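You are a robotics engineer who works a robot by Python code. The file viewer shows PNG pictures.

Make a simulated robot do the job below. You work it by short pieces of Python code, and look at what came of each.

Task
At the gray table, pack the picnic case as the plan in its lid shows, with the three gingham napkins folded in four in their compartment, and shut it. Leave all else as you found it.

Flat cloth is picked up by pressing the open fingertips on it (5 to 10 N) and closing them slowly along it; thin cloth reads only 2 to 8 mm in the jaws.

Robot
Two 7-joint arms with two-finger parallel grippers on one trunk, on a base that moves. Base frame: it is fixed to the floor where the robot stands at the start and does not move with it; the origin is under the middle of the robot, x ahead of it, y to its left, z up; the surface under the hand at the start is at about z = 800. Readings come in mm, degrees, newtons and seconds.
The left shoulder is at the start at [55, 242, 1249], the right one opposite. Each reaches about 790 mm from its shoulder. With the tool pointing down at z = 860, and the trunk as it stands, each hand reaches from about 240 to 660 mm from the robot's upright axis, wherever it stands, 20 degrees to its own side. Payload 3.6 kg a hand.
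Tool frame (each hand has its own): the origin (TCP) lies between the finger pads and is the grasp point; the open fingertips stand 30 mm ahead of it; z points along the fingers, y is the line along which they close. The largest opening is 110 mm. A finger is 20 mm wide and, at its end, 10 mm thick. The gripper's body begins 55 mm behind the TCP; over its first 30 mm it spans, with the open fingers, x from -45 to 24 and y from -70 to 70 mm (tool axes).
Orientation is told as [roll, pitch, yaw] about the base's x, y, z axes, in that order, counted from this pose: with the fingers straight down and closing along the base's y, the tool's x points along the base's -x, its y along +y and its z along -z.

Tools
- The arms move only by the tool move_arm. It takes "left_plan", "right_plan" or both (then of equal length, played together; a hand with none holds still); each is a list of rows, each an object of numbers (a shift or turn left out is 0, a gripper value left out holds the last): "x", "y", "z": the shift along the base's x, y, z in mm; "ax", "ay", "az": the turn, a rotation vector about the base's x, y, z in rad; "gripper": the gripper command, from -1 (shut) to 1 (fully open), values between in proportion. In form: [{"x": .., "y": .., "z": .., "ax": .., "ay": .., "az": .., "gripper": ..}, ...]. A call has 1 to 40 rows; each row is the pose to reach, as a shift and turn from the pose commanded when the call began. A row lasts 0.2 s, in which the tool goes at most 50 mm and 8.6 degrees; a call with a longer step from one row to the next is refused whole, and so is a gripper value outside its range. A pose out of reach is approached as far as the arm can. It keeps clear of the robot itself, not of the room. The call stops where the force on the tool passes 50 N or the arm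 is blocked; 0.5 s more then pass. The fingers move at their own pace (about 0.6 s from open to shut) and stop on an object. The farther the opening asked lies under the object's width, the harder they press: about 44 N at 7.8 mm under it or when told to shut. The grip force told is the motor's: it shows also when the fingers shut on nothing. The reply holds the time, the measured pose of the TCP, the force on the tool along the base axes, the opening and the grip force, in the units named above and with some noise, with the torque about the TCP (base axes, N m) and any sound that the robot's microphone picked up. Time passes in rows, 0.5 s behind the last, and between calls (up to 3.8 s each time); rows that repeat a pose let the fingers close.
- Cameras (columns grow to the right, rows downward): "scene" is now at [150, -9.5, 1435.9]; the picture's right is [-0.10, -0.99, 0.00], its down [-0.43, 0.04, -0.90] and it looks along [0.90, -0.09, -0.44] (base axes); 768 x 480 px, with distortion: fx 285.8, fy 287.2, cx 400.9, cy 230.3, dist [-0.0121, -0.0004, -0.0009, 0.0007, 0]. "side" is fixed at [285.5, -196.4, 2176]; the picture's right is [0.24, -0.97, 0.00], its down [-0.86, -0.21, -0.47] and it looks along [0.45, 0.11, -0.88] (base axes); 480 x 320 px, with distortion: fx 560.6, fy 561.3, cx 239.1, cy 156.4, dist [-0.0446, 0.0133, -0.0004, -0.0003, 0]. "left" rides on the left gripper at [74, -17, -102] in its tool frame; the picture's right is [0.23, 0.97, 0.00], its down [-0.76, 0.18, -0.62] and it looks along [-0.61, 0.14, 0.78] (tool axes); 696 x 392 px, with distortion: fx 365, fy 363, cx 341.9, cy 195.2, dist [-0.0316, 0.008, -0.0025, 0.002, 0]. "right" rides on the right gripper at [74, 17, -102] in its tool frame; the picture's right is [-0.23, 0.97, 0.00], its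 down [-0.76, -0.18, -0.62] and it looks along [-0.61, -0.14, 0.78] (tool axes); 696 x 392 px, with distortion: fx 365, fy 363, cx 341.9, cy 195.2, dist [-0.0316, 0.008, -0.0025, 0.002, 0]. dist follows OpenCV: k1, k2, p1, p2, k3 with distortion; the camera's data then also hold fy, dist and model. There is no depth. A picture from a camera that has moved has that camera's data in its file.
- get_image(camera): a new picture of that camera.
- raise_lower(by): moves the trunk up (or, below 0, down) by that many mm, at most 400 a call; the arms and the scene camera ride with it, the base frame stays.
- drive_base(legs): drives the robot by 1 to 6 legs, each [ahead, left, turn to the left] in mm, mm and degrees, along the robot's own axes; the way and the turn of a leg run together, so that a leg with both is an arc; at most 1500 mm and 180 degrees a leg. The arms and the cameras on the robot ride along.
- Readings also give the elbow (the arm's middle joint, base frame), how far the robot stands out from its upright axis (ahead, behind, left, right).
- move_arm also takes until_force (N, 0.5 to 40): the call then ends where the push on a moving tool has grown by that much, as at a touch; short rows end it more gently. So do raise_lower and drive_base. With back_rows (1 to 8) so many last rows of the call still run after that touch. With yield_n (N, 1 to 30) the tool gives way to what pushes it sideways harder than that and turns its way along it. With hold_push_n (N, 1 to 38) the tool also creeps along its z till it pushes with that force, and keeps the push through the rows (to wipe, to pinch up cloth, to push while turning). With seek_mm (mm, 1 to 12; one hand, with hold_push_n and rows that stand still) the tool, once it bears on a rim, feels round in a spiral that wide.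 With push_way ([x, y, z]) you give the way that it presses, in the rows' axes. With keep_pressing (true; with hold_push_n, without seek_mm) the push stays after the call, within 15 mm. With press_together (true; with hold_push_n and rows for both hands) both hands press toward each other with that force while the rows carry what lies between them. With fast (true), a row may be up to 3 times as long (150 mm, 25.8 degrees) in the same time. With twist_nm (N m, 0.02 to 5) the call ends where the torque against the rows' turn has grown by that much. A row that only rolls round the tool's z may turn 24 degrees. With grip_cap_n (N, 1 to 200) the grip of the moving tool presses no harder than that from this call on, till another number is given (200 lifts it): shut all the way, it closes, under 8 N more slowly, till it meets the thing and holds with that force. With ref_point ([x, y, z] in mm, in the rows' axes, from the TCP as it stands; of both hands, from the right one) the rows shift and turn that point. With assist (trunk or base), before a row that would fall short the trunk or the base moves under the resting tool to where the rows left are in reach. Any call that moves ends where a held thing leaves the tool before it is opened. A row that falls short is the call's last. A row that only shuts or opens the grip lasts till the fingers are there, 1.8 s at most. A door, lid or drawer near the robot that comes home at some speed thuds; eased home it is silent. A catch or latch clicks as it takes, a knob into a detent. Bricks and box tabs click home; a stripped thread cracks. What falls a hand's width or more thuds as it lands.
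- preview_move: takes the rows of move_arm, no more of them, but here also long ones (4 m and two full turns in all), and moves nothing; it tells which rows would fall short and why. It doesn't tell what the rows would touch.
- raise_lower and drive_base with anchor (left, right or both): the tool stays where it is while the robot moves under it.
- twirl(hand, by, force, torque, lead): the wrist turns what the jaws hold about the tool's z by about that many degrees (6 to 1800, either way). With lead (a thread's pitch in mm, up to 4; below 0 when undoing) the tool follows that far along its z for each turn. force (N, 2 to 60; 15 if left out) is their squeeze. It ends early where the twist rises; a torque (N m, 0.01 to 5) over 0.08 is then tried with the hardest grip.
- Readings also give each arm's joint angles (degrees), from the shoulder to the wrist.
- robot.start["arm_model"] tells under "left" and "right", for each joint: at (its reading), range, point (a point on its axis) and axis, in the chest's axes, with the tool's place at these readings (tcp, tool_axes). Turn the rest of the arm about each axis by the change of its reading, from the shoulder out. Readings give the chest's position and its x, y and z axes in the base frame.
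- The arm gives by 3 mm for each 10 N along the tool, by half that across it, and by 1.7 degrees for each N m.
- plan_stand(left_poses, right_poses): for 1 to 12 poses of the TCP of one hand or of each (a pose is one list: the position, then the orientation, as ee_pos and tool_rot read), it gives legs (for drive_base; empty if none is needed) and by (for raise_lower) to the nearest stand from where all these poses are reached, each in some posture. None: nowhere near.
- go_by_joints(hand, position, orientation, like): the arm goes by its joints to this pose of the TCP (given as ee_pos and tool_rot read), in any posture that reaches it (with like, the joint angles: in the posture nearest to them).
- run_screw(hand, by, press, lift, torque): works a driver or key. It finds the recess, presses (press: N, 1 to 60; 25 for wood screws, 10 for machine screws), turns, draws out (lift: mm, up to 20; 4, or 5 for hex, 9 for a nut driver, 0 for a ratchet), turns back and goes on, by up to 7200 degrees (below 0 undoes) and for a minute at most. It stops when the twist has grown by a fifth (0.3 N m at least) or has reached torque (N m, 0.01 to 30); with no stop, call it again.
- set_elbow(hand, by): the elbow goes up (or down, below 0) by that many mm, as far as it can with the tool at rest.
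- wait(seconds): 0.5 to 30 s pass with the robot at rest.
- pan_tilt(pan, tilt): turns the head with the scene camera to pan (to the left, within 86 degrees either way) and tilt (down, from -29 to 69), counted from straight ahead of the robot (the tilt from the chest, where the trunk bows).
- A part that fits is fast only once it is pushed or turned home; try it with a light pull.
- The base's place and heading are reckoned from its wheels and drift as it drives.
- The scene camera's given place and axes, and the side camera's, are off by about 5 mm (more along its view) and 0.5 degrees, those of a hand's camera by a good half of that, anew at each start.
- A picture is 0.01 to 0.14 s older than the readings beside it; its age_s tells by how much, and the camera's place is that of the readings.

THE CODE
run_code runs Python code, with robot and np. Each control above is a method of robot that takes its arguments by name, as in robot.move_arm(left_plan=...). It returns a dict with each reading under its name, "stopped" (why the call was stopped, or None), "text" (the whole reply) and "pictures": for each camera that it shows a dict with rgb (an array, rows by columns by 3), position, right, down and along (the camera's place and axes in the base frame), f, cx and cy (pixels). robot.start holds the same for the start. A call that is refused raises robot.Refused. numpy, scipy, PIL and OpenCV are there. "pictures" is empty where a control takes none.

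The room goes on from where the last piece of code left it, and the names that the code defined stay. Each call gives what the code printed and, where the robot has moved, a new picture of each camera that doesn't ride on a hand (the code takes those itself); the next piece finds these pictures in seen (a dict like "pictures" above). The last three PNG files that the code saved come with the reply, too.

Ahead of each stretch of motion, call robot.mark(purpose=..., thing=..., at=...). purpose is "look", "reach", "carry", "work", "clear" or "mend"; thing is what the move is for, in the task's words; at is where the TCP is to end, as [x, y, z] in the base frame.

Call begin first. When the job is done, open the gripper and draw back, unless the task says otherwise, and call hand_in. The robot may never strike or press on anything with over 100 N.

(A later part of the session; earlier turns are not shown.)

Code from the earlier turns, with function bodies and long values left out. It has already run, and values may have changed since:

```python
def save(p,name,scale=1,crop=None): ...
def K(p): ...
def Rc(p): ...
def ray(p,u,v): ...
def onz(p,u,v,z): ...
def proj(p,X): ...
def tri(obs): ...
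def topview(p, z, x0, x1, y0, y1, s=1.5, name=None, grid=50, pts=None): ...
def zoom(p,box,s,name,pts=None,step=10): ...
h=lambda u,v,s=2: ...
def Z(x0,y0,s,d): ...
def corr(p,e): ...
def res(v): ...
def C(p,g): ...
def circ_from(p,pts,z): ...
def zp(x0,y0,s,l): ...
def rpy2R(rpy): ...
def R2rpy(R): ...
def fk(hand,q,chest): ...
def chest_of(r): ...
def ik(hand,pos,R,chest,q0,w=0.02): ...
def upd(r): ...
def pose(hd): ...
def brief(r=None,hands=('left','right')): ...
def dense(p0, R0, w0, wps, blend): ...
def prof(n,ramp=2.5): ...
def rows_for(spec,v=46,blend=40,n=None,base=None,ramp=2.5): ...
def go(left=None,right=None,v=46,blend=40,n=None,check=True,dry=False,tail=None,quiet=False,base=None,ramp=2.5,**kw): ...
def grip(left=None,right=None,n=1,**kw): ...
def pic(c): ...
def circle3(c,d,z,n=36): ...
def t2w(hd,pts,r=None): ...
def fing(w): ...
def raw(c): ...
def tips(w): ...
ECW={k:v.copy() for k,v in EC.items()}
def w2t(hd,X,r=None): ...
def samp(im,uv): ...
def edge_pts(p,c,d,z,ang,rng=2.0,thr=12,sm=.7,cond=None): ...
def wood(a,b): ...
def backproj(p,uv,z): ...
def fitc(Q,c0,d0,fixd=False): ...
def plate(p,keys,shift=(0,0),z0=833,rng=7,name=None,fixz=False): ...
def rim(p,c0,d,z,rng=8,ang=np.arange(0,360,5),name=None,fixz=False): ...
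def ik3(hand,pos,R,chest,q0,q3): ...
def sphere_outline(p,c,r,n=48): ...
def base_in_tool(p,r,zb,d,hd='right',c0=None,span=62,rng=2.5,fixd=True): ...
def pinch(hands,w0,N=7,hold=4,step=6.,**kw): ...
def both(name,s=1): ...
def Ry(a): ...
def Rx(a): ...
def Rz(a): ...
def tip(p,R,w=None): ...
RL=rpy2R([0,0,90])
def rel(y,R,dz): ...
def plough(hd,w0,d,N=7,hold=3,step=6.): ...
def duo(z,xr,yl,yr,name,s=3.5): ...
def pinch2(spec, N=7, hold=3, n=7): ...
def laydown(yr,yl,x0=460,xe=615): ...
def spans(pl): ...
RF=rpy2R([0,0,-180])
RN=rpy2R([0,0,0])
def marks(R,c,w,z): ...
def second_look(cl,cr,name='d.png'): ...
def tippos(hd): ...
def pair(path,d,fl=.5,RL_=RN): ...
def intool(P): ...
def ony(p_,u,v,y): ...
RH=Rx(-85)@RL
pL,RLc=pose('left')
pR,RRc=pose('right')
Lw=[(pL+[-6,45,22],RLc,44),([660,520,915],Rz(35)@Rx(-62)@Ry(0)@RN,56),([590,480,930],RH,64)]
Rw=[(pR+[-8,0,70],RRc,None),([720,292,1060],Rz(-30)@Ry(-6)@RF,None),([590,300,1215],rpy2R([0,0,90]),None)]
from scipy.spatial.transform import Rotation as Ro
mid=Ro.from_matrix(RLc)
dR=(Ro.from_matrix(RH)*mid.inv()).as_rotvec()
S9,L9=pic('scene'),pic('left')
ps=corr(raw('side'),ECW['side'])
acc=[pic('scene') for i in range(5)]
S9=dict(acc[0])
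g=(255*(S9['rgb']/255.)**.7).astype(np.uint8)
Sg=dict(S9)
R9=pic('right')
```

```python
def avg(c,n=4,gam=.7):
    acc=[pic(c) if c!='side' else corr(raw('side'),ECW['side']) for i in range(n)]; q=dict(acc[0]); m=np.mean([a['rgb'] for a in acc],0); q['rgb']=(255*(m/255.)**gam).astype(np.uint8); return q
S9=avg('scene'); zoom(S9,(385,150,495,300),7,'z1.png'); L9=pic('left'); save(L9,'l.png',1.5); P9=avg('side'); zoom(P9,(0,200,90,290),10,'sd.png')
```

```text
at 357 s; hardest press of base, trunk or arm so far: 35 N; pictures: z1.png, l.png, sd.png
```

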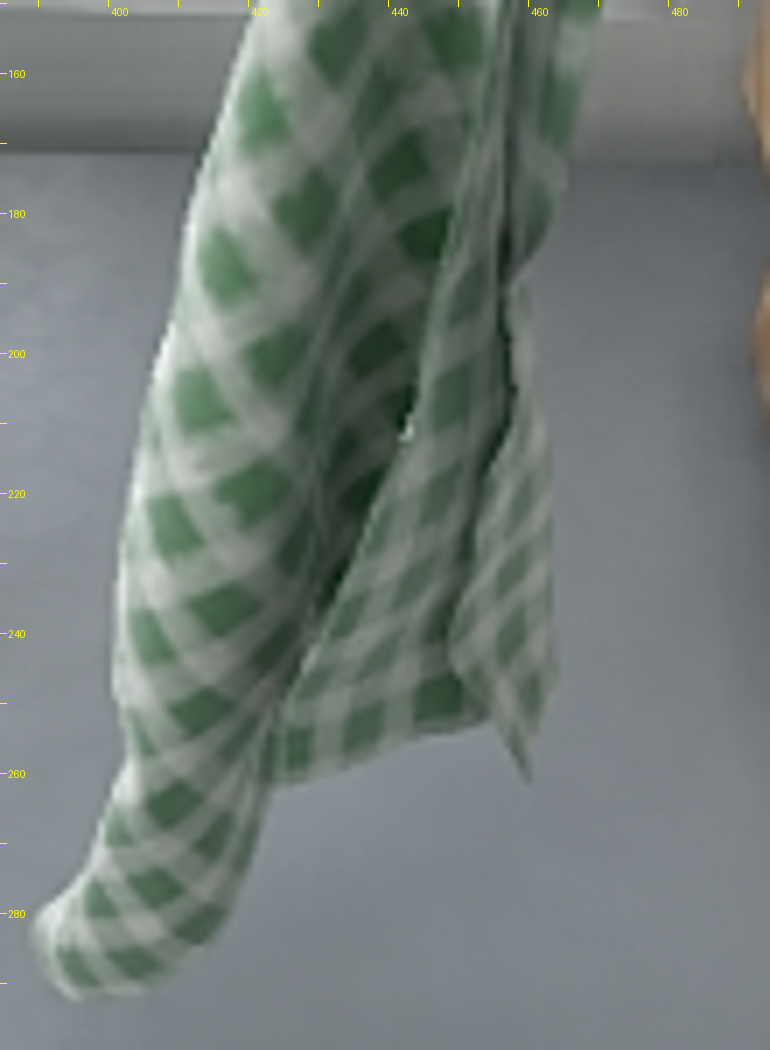

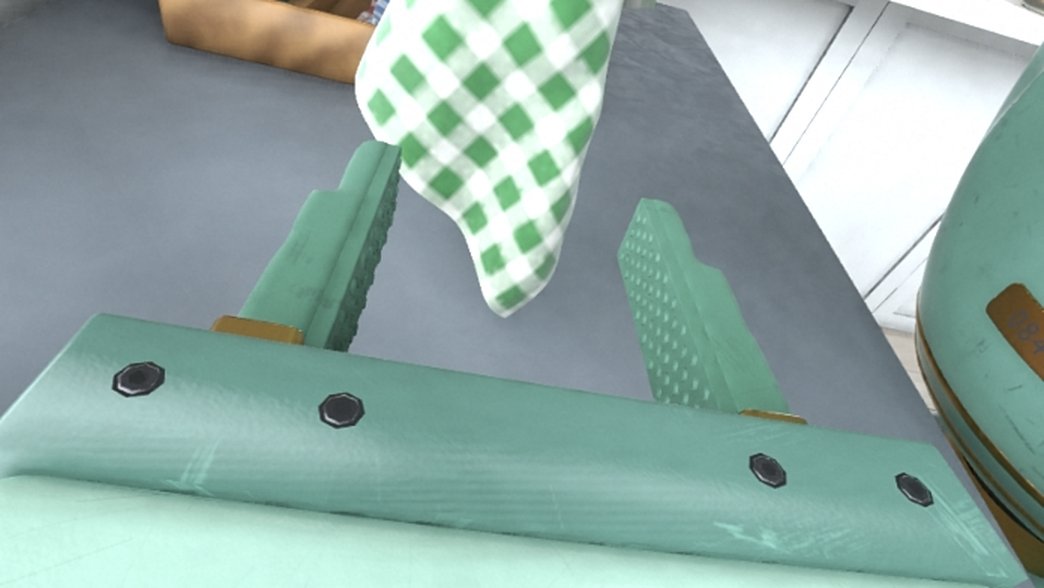

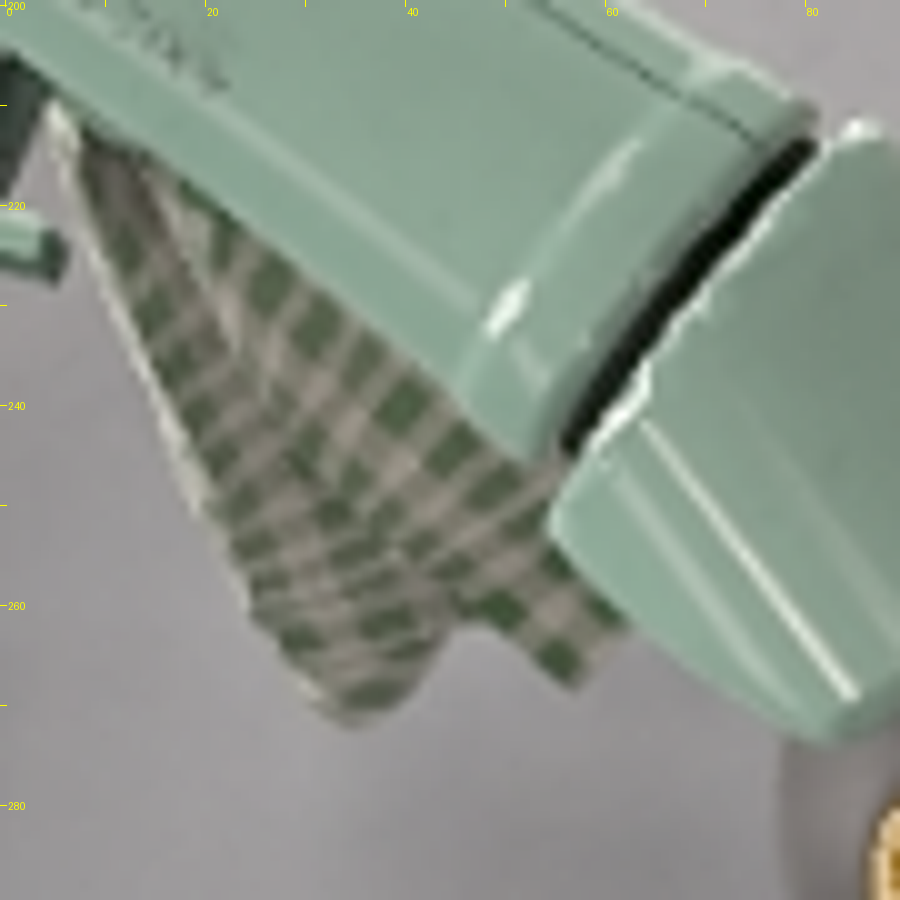

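```python
print('C S-L',tri([(S9,422.5,262),(L9,438,4.5)]))
print('D S-L',tri([(S9,460,261),(L9,438,4.5)]))
print('C S-side',tri([(S9,422.5,262),(P9,56.5,268.5)]))
print('D S-side',tri([(S9,460,261),(P9,56.5,268.5)]))
print('A',tri([(S9,389,283),(L9,336,211)]))
for z in (900,910,920): print(z,np.round(onz(S9,422.5,262,z)),np.round(onz(S9,460,261,z)),np.round(onz(S9,453,252,z)))
zoom(L9,(200,0,480,220),4,'l.png')
```

```text
C S-L (array([540.1, 342.8, 956.1]), [1.3, 1.3])
D S-L (array([534. , 291.7, 950.9]), [8.9, 8.9])
C S-side (array([573.7, 325.6, 879.6]), [18.1, 18.1])
D S-side (array([546.9, 285.8, 945.7]), [0.7, 0.7])
A (array([574.5, 398.2, 830.6]), [1.9, 1.9])
900 [577. 338. 900.] [579. 275. 900.] [597. 285. 900.]
910 [570. 339. 910.] [572. 277. 910.] [590. 287. 910.]
920 [563. 340. 920.] [565. 280. 920.] [583. 289. 920.]
at 357 s; hardest press of base, trunk or arm so far: 35 N; pictures: l.png
```

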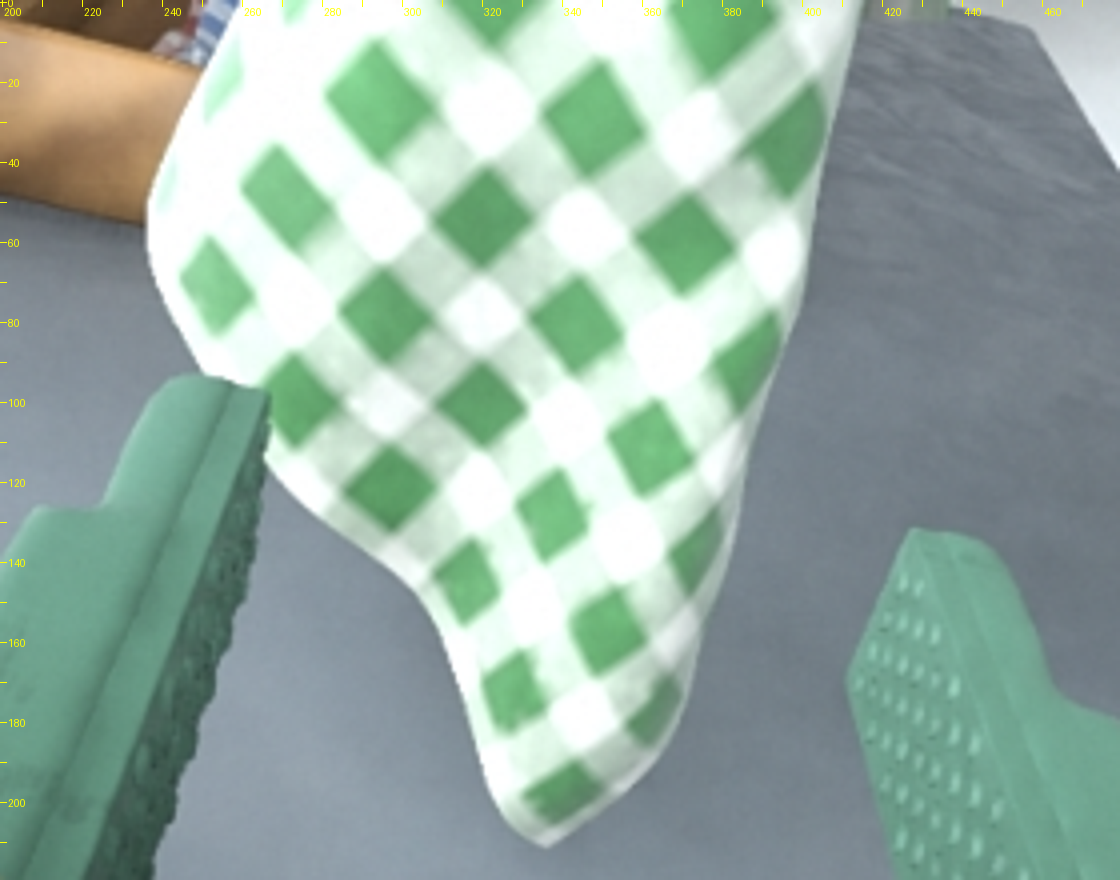

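```python
RH2=Rz(20)@Rx(-85)@RL
tg=np.array([548,322,967.]); 
Lw=[tip(tg-95*RH2[:,2],RH2,40),tip(tg-55*RH2[:,2],RH2,30)]
robot.mark(purpose='reach',thing='green napkin',at=list(np.round(tg-85*RH2[:,2])))
go(left=Lw,v=30,blend=20)
S10=avg('scene'); L10=pic('left'); zoom(S10,(365,180,485,300),7,'z1.png'); save(L10,'l.png',2)
```

```text
t 358.7 stopped=None base [132.4, 376.8, 0.5]
 L p[518.0, 400.6, 974.4] r[2.7, 85.2, 112.5] F[-0.8, -0.3, 0.3] T[0.04, 0.04, 0.09] w29.0 gf0.0 q[26, 42, -42, 135, -123, 30, -27] el[301, 813, 915]
  left joints allow a turn about the tool's z of: [200.0, -220.0]
  hardest press of base, trunk or arm so far: 35 N
at 359 s; hardest press of base, trunk or arm so far: 35 N; pictures: scene, side, z1.png, l.png
```

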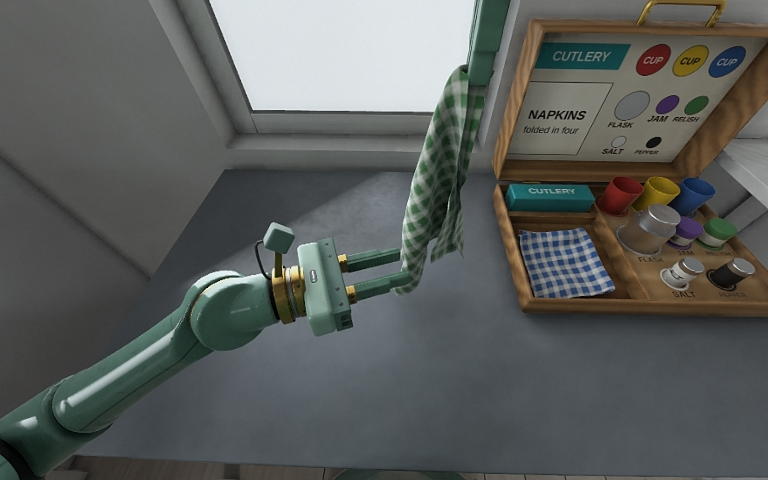

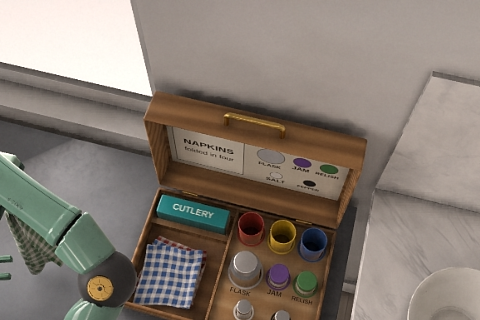

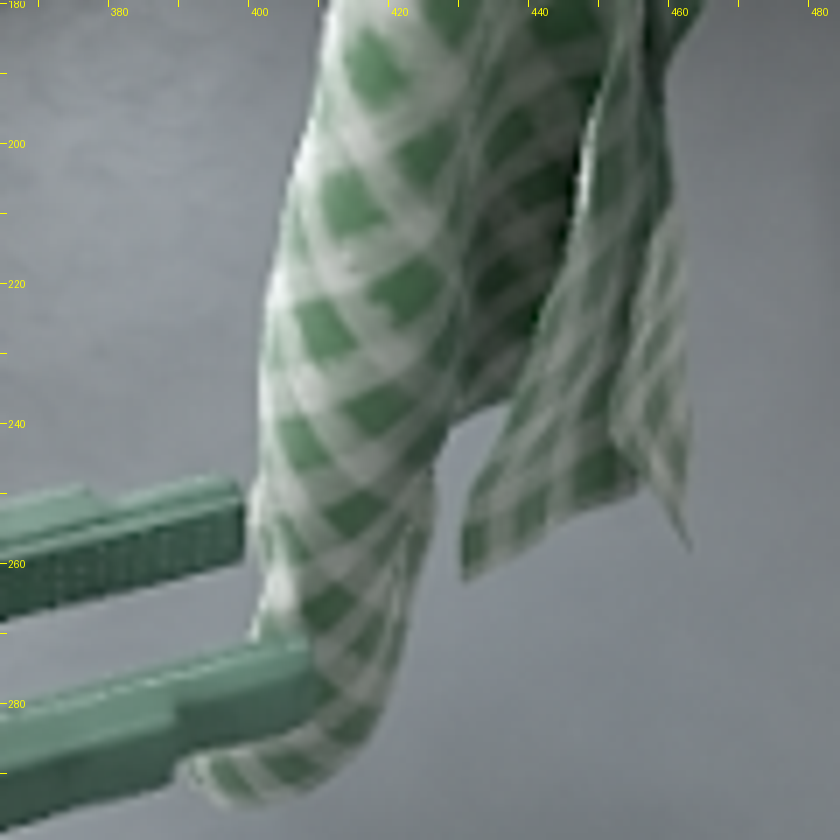

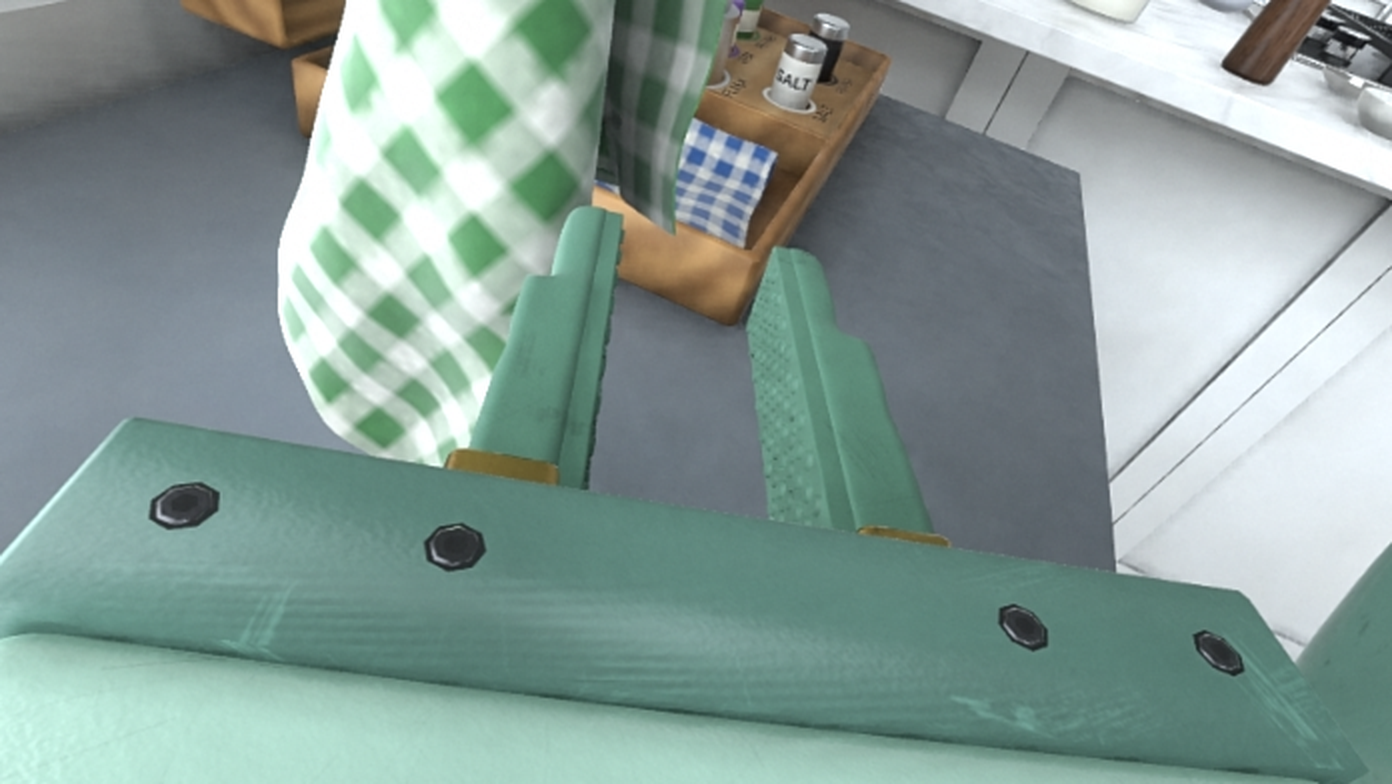

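```python
S10=avg('scene'); L10=avg('left',2,.8); zoom(S10,(385,190,475,290),8,'z1.png'); zoom(L10,(270,0,400,140),7,'z2.png')
```

```text
at 359 s; hardest press of base, trunk or arm so far: 35 N; pictures: z1.png, z2.png
```

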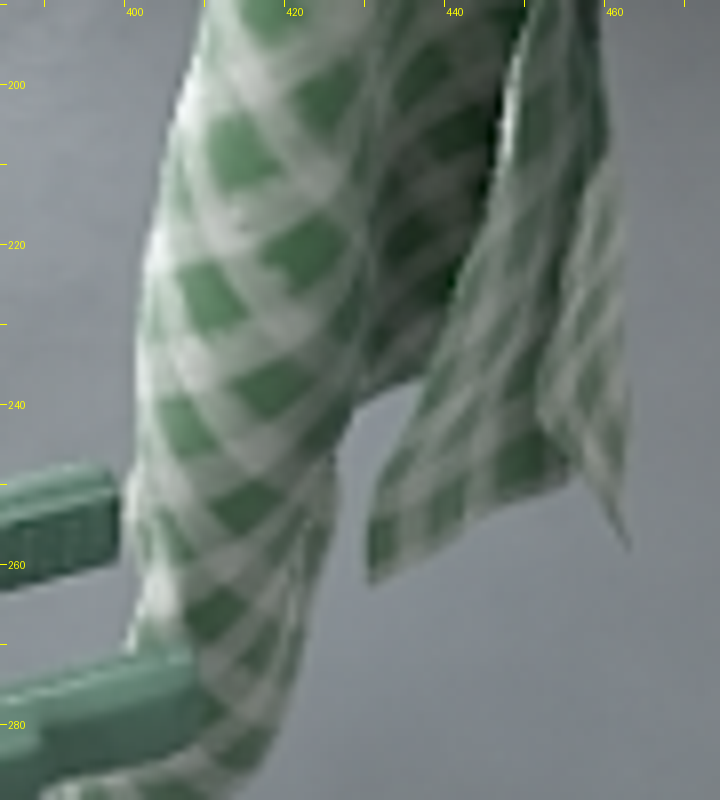

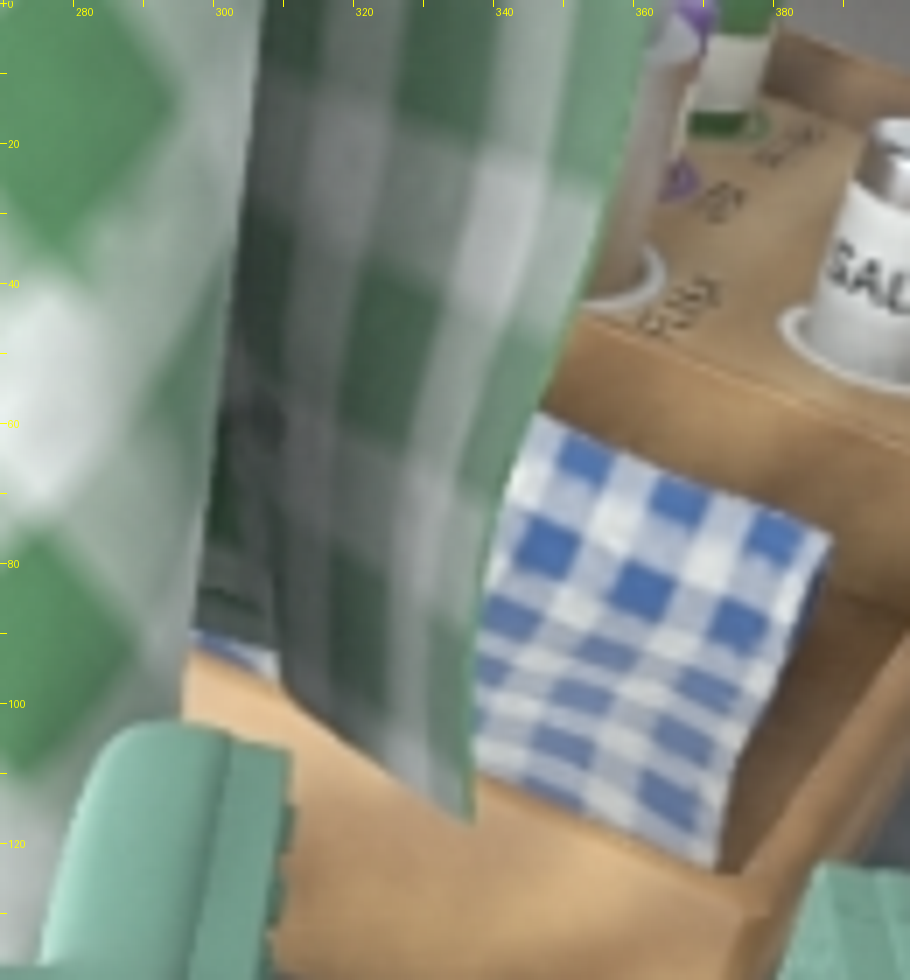

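```python
pL,RLc=pose('left')
for nm,obs in dict(C=[(S10,430.5,262.5),(L10,337,117)],s11=[(S10,432,256),(L10,334,99)],s12=[(S10,440,254),(L10,321,90)],s21=[(S10,436,244),(L10,342,58)],s22=[(S10,443,241),(L10,326,51)]).items():
    P,e=tri(obs); print(nm,np.round(P,1),e,intool(P))
```

```text
C [540.8 331.2 952.6] [0.6, 0.6] [-15.6   2.   74.6]
s11 [545.7 329.5 961.1] [0.0, 0.0] [-6.9 -2.  77.1]
s12 [556.3 316.2 954.6] [1.9, 1.9] [-12.   -7.5  93.7]
s21 [549.2 325.5 982.3] [1.6, 1.6] [14.7 -3.9 80.3]
s22 [560.6 313.9 976.8] [0.3, 0.3] [ 10.5 -10.7  95.5]
at 359 s; hardest press of base, trunk or arm so far: 35 N; pictures: none, as the robot has not moved
```

```python
robot.mark(purpose='reach',thing='green napkin',at=list(np.round(pL+RLc@[-2,-2,67])))
go(left=[(pL+RLc@[-2,1,45],RLc,29),(pL+RLc@[-2,-2,67],RLc,27)],v=18,blend=8,tail=[12,0,0])
S11=avg('scene'); zoom(S11,(385,190,485,290),8,'z1.png'); save(pic('left'),'l.png',1.5)
```

```text
t 361.5 stopped=None base [132.4, 376.7, 0.5]
 L p[542.8, 338.8, 966.8] r[4.7, 85.1, 114.6] F[-0.8, -0.1, 0.5] T[0.06, 0.04, 0.08] w1.8 gf43.8 q[30, 28, -47, 126, -134, 36, -25] el[331, 745, 883]
  left_mean force: [-0.6, -0.25, 0.51]
  right_mean force: [0.36, 0.04, -0.15]
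  left joints allow a turn about the tool's z of: [190.0, -140.0]
  hardest press of base, trunk or arm so far: 35 N
at 363 s; hardest press of base, trunk or arm so far: 35 N; pictures: scene, side, z1.png, l.png
```

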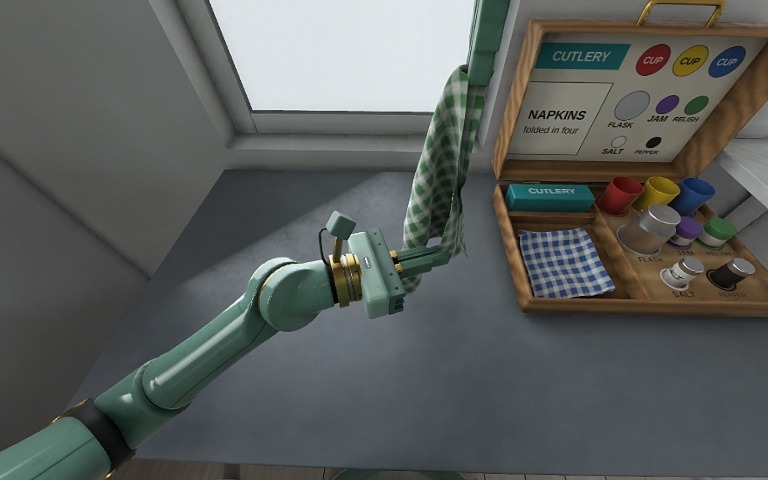

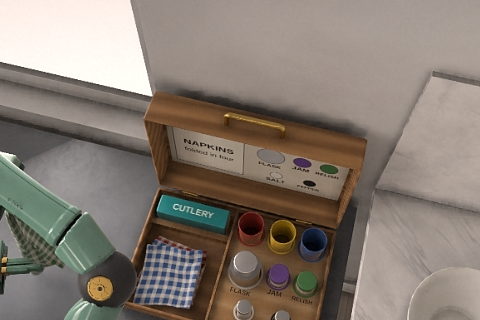

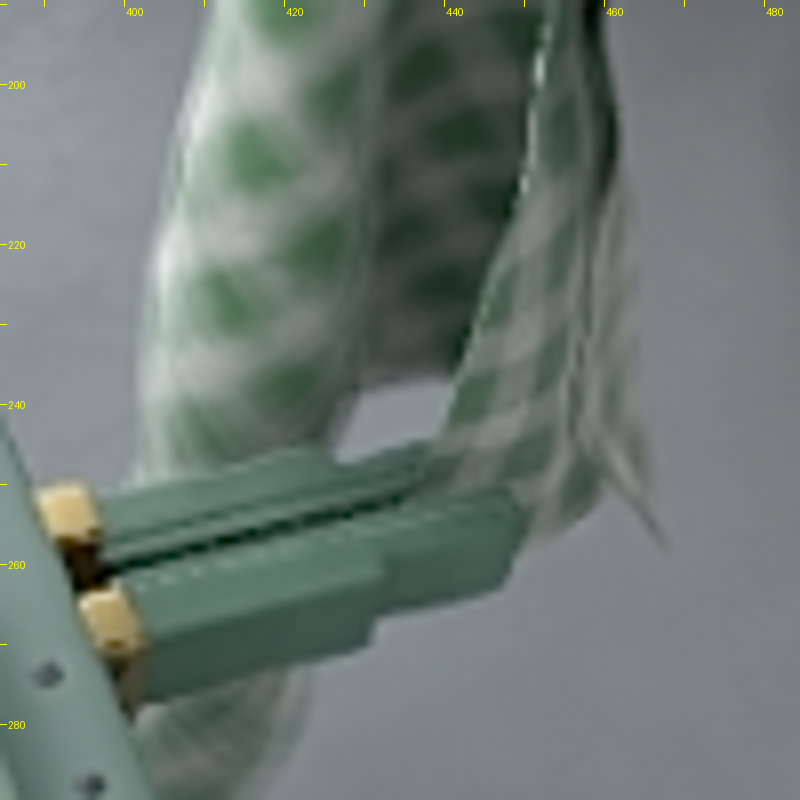

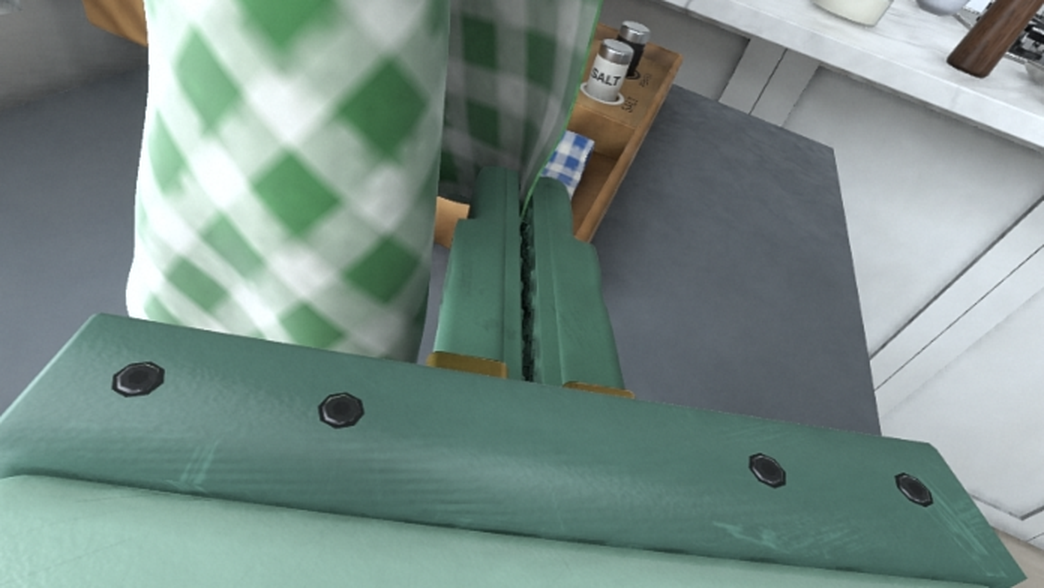

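```python
RRo=rpy2R([0,0,90])
Lw=[tip([575,400,1000],Rz(10)@Rx(-52)@RL),tip([610,470,1050],Rx(-22)@RL),([635,497,1111],RL,None)]
Rw=[([610,280,1165],RRo,None),([635,258,1108],RRo,None)]
sp=spans(rows_for(dict(left=Lw,right=Rw),40,50)); print(sp)
if max(sp)<=241:
    robot.mark(purpose='work',thing='green napkin',at=[635,497,1111])
    go(left=Lw,right=Rw,v=40,blend=50)
    p=pic('scene'); zoom(p,(260,110,540,300),4,'z1.png'); both('b.png')
```

```text
[228, 218, 207, 199, 194, 191, 190, 192, 197, 203, 212, 221, 230, 236, 239]
t 366.7 stopped=None base [132.4, 376.8, 0.5]
 L p[635.2, 496.9, 1110.9] r[-0.2, 0.1, 89.8] F[-0.3, 0.3, 0.5] T[-0.06, -0.03, 0.03] w1.8 gf44.0 q[117, 28, -85, 92, -120, 128, -70] el[493, 741, 1232]
 R p[635.6, 257.7, 1108.0] r[0.1, -0.3, 89.9] F[0.5, 0.6, 0.4] T[-0.08, 0.07, 0.03] w1.9 gf39.0 q[116, 28, -83, 92, -122, 130, 110] el[497, 13, 1225]
  left joints allow a turn about the tool's z of: [100.0, -260.0]
  right joints allow a turn about the tool's z of: [80.0, -280.0]
  hardest press of base, trunk or arm so far: 35 N
at 368 s; hardest press of base, trunk or arm so far: 35 N; pictures: scene, side, z1.png, b.png
```

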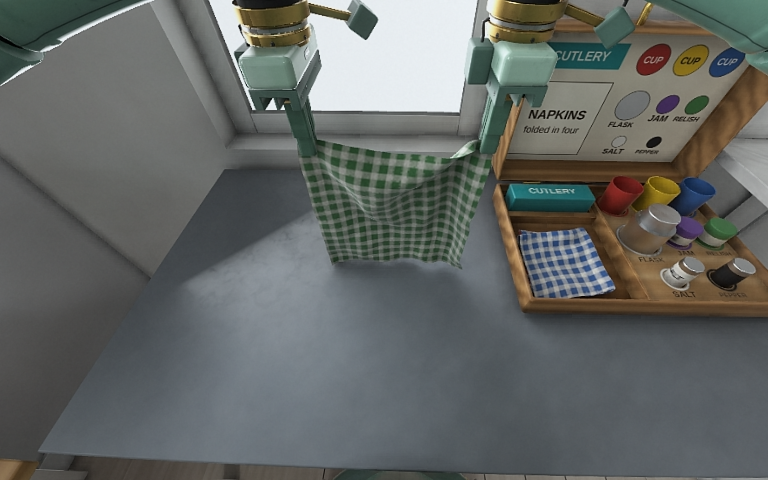

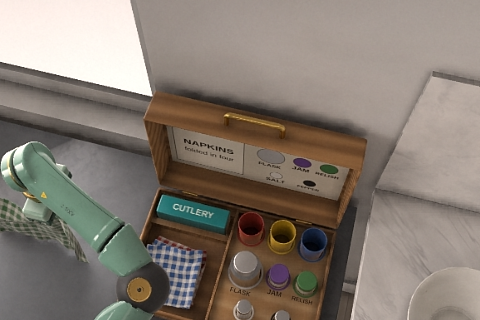

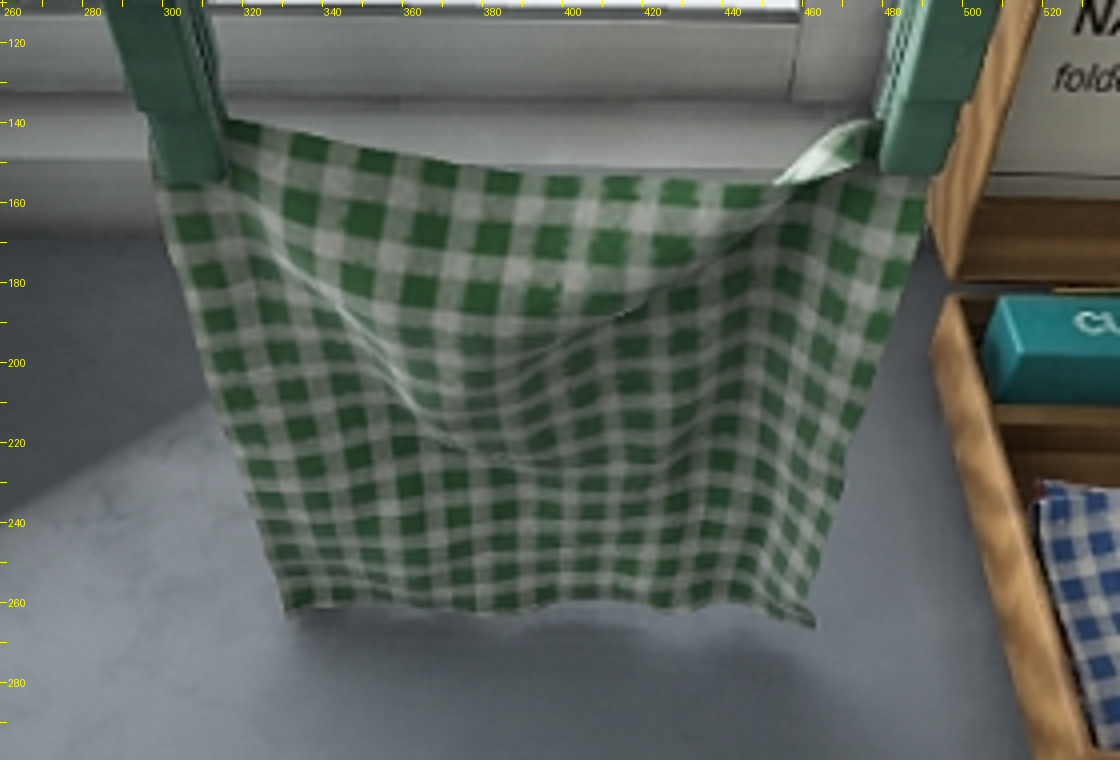

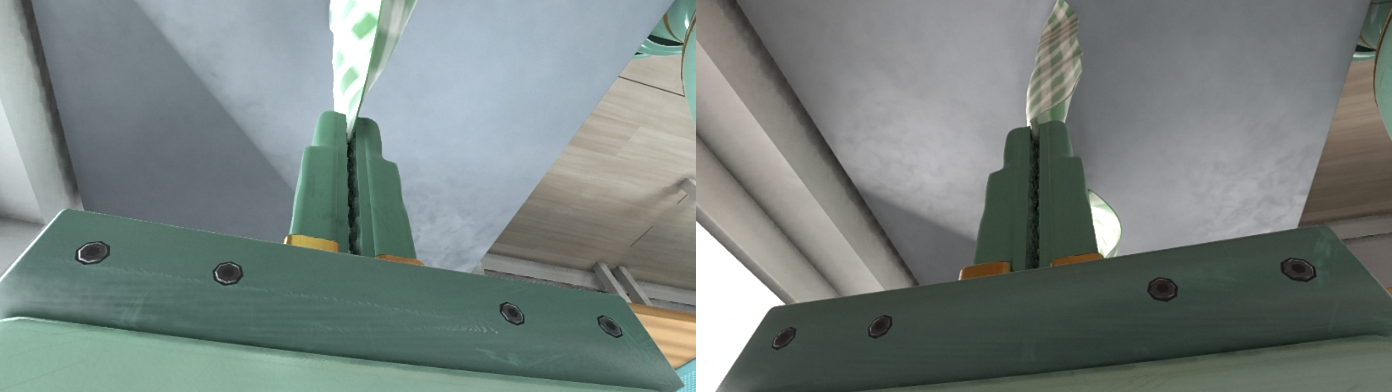

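```python
yl,yr=513,248
path=[(700,1098,0),(718,1082,0),(680,1050,0),(550,925,2),(425,814,5)]
Lw=[tip([x,yl,z+3],Ry(a)@RL) for x,z,a in path]; Rw=[tip([x,yr,z],Ry(a)@RRo) for x,z,a in path]
print(spans(rows_for(dict(left=Lw,right=Rw),26,20)))
robot.mark(purpose='work',thing='green napkin',at=[428,yr,844])
go(left=Lw,right=Rw,v=26,blend=20)
p=pic('scene'); topview(p,801,360,760,170,590,2.4,'t.png',50); both('b.png')
```

```text
[242, 249, 258, 265, 265, 265, 265, 265, 265, 265, 265, 265, 265, 265, 265, 265, 265, 265, 265, 265, 265]
t 373.3 stopped=None base [132.4, 376.7, 0.5]
 L p[426.7, 513.1, 847.0] r[5.0, -0.2, 90.0] F[-0.2, 0.2, 0.2] T[-0.04, -0.04, 0.03] w1.8 gf44.3 q[78, 41, -94, 138, -145, 109, -28] el[453, 801, 1049]
 R p[426.8, 248.0, 844.3] r[5.0, 0.2, 90.2] F[0.5, 0.2, -0.3] T[-0.02, 0.06, 0.03] w1.9 gf39.1 q[76, 40, -93, 137, -147, 111, 152] el[455, -40, 1040]
  left joints allow a turn about the tool's z of: [180.0, -220.0]
  right joints allow a turn about the tool's z of: [30.0, -360.0]
  hardest press of base, trunk or arm so far: 35 N
at 373 s; hardest press of base, trunk or arm so far: 35 N; pictures: scene, side, t.png, b.png
```

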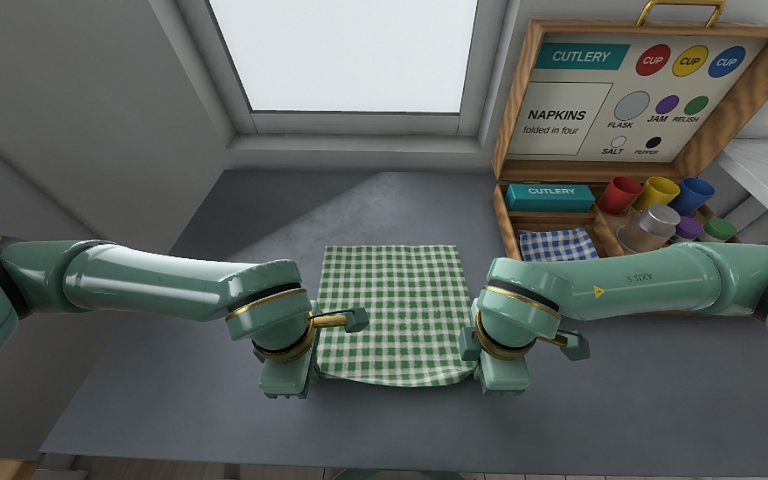

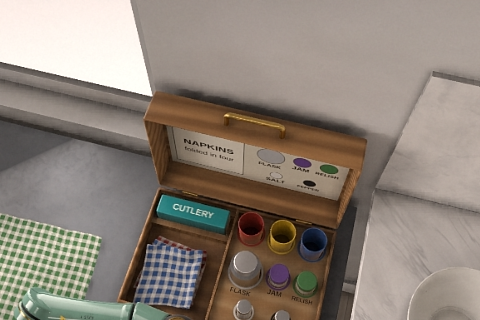

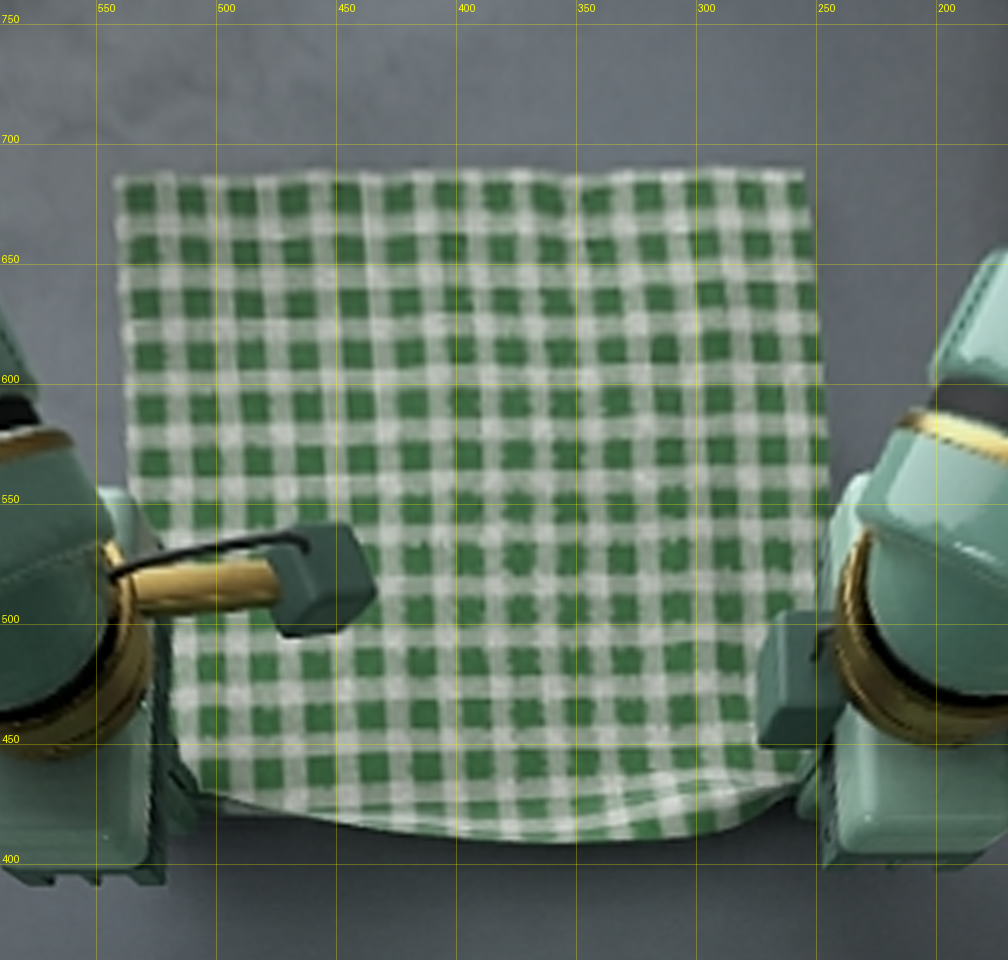

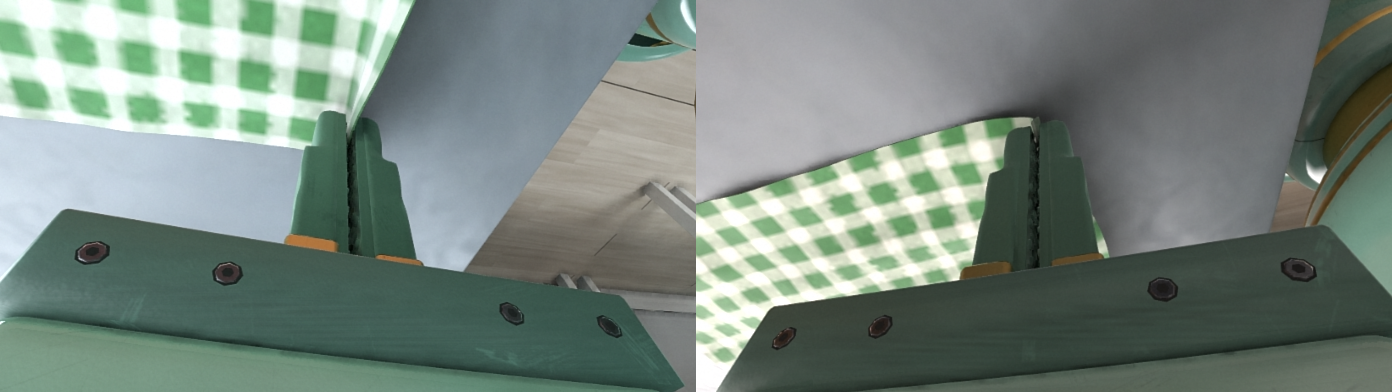

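```python
robot.mark(purpose='reach',thing='green napkin',at=[537,255,875])
pL,RLc=pose('left');pR,RRc=pose('right')
go(left=[(pL+[-2,0,2],RLc,36),(pL+[2,0,40],RLc,46),([537,520,878],[0,0,92],50)],right=[(pR+[-2,0,2],RRc,36),(pR+[2,0,42],RRc,46),([537,255,875],[0,0,92],50)],v=28,blend=14)
p=pic('scene'); topview(p,801,360,720,170,590,2,'t.png',50)
duo(801,(400,700),(480,580),(200,300),'d.png',3.4)
```

```text
t 375.3 stopped=None base [132.4, 376.7, 0.5]
 L p[537.7, 520.1, 877.8] r[0.2, 0.1, 91.8] F[-0.6, 0.3, 0.2] T[-0.06, -0.05, -0.02] w49.9 gf0.1 q[87, 40, -90, 122, -137, 107, -41] el[466, 800, 1085]
 R p[536.7, 255.3, 874.7] r[-0.2, -0.1, 91.7] F[0.2, -0.3, 0.0] T[0.03, 0.03, 0.0] w49.9 gf0.0 q[84, 37, -88, 121, -140, 109, 137] el[475, -28, 1073]
  left joints allow a turn about the tool's z of: [150.0, -230.0]
  right joints allow a turn about the tool's z of: [50.0, -330.0]
  hardest press of base, trunk or arm so far: 35 N
at 375 s; hardest press of base, trunk or arm so far: 35 N; pictures: scene, side, t.png, d.png
```

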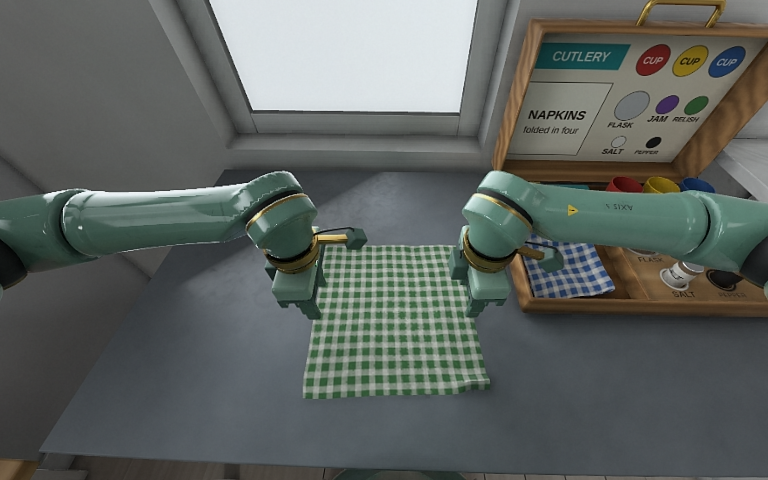

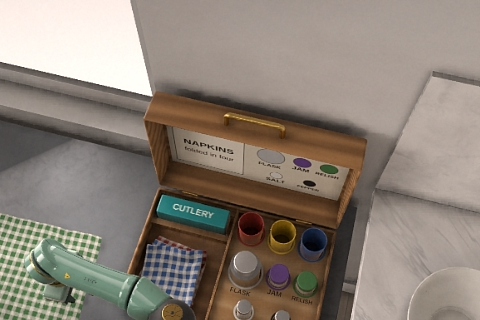

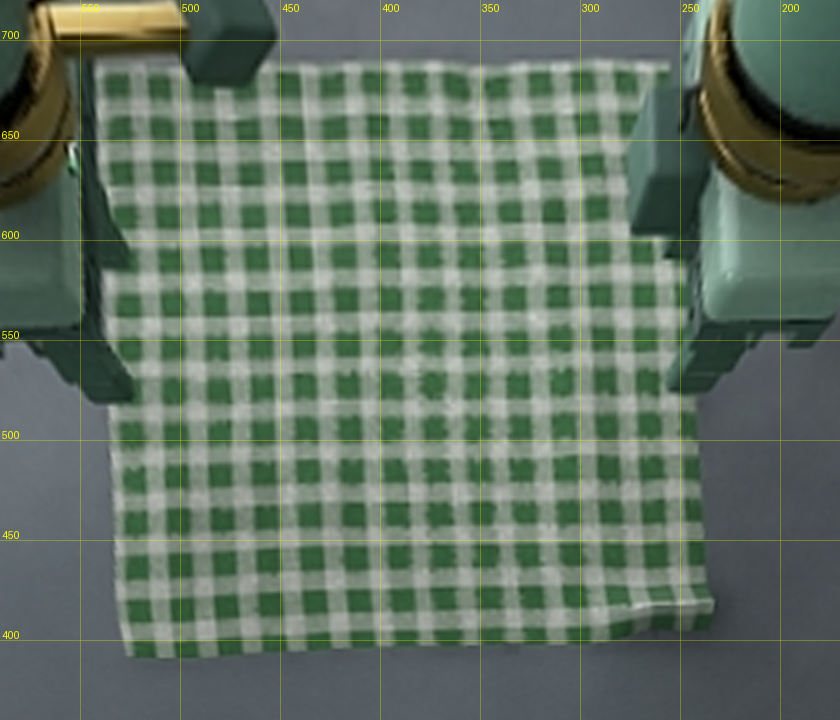

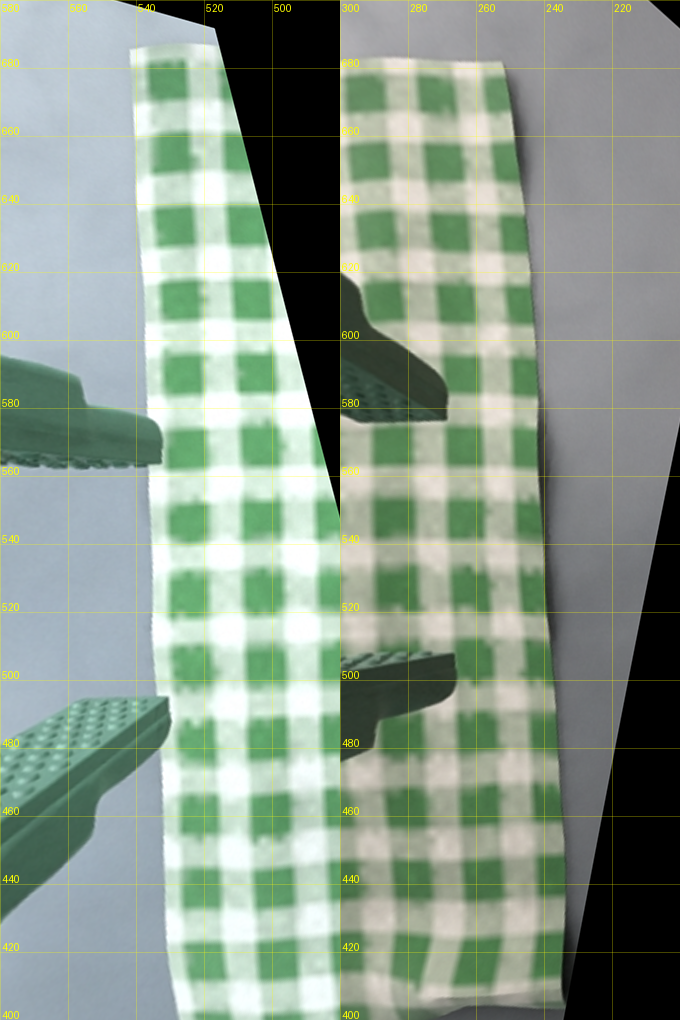

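```python
robot.mark(purpose='reach',thing='green napkin',at=[536.5,255,831])
go(left=[([536,520.5,850],[0,0,92],50),([536,520.5,835],[0,0,92],50)],right=[([536.5,255,847],[0,0,92],50),([536.5,255,831.5],[0,0,92],50)],v=20,blend=8)
robot.mark(purpose='work',thing='green napkin',at=[536.5,255,830])
r=pinch(('left','right'),50)
print({k:v for k,v in r.items() if 'open' in k or 'width' in k})
both('b.png')
```

```text
t 376.4 stopped=None base [132.4, 376.7, 0.5]
 L p[536.3, 520.8, 834.9] r[-0.3, -0.1, 92.3] F[-0.1, 0.0, 0.4] T[-0.02, 0.01, -0.01] w49.9 gf0.1 q[82, 40, -92, 119, -142, 102, -39] el[461, 798, 1062]
 R p[536.8, 254.9, 831.1] r[-0.1, -0.1, 92.1] F[0.4, -0.1, -0.1] T[0.0, 0.06, 0.01] w49.9 gf0.0 q[79, 37, -90, 118, -144, 105, 137] el[469, -26, 1049]
  left joints allow a turn about the tool's z of: [150.0, -230.0]
  right joints allow a turn about the tool's z of: [50.0, -340.0]
  hardest press of base, trunk or arm so far: 35 N
t 385.7 stopped=None base [132.4, 376.8, 0.5]
 L p[535.7, 520.2, 834.1] r[-0.3, 0.1, 92.1] F[-0.7, 0.0, 7.4] T[-0.02, 0.04, -0.01] w2.4 gf12.0 q[82, 40, -93, 119, -142, 102, -39] el[461, 797, 1062]
 R p[536.7, 255.2, 830.4] r[0.1, 0.0, 92.0] F[-0.3, 2.2, 5.9] T[-0.05, 0.07, -0.01] w2.2 gf16.7 q[79, 36, -90, 117, -144, 105, 137] el[469, -25, 1048]
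  left_mean force: [-0.41, 0.22, 6.8]
  right_mean force: [0.34, 0.23, 6.84]
  left joints allow a turn about the tool's z of: [160.0, -230.0]
  right joints allow a turn about the tool's z of: [50.0, -340.0]
  hardest press of base, trunk or arm so far: 35 N
{'left_gripper_width': 2.4, 'right_gripper_width': 2.2}
at 386 s; hardest press of base, trunk or arm so far: 35 N; pictures: scene, side, b.png
```

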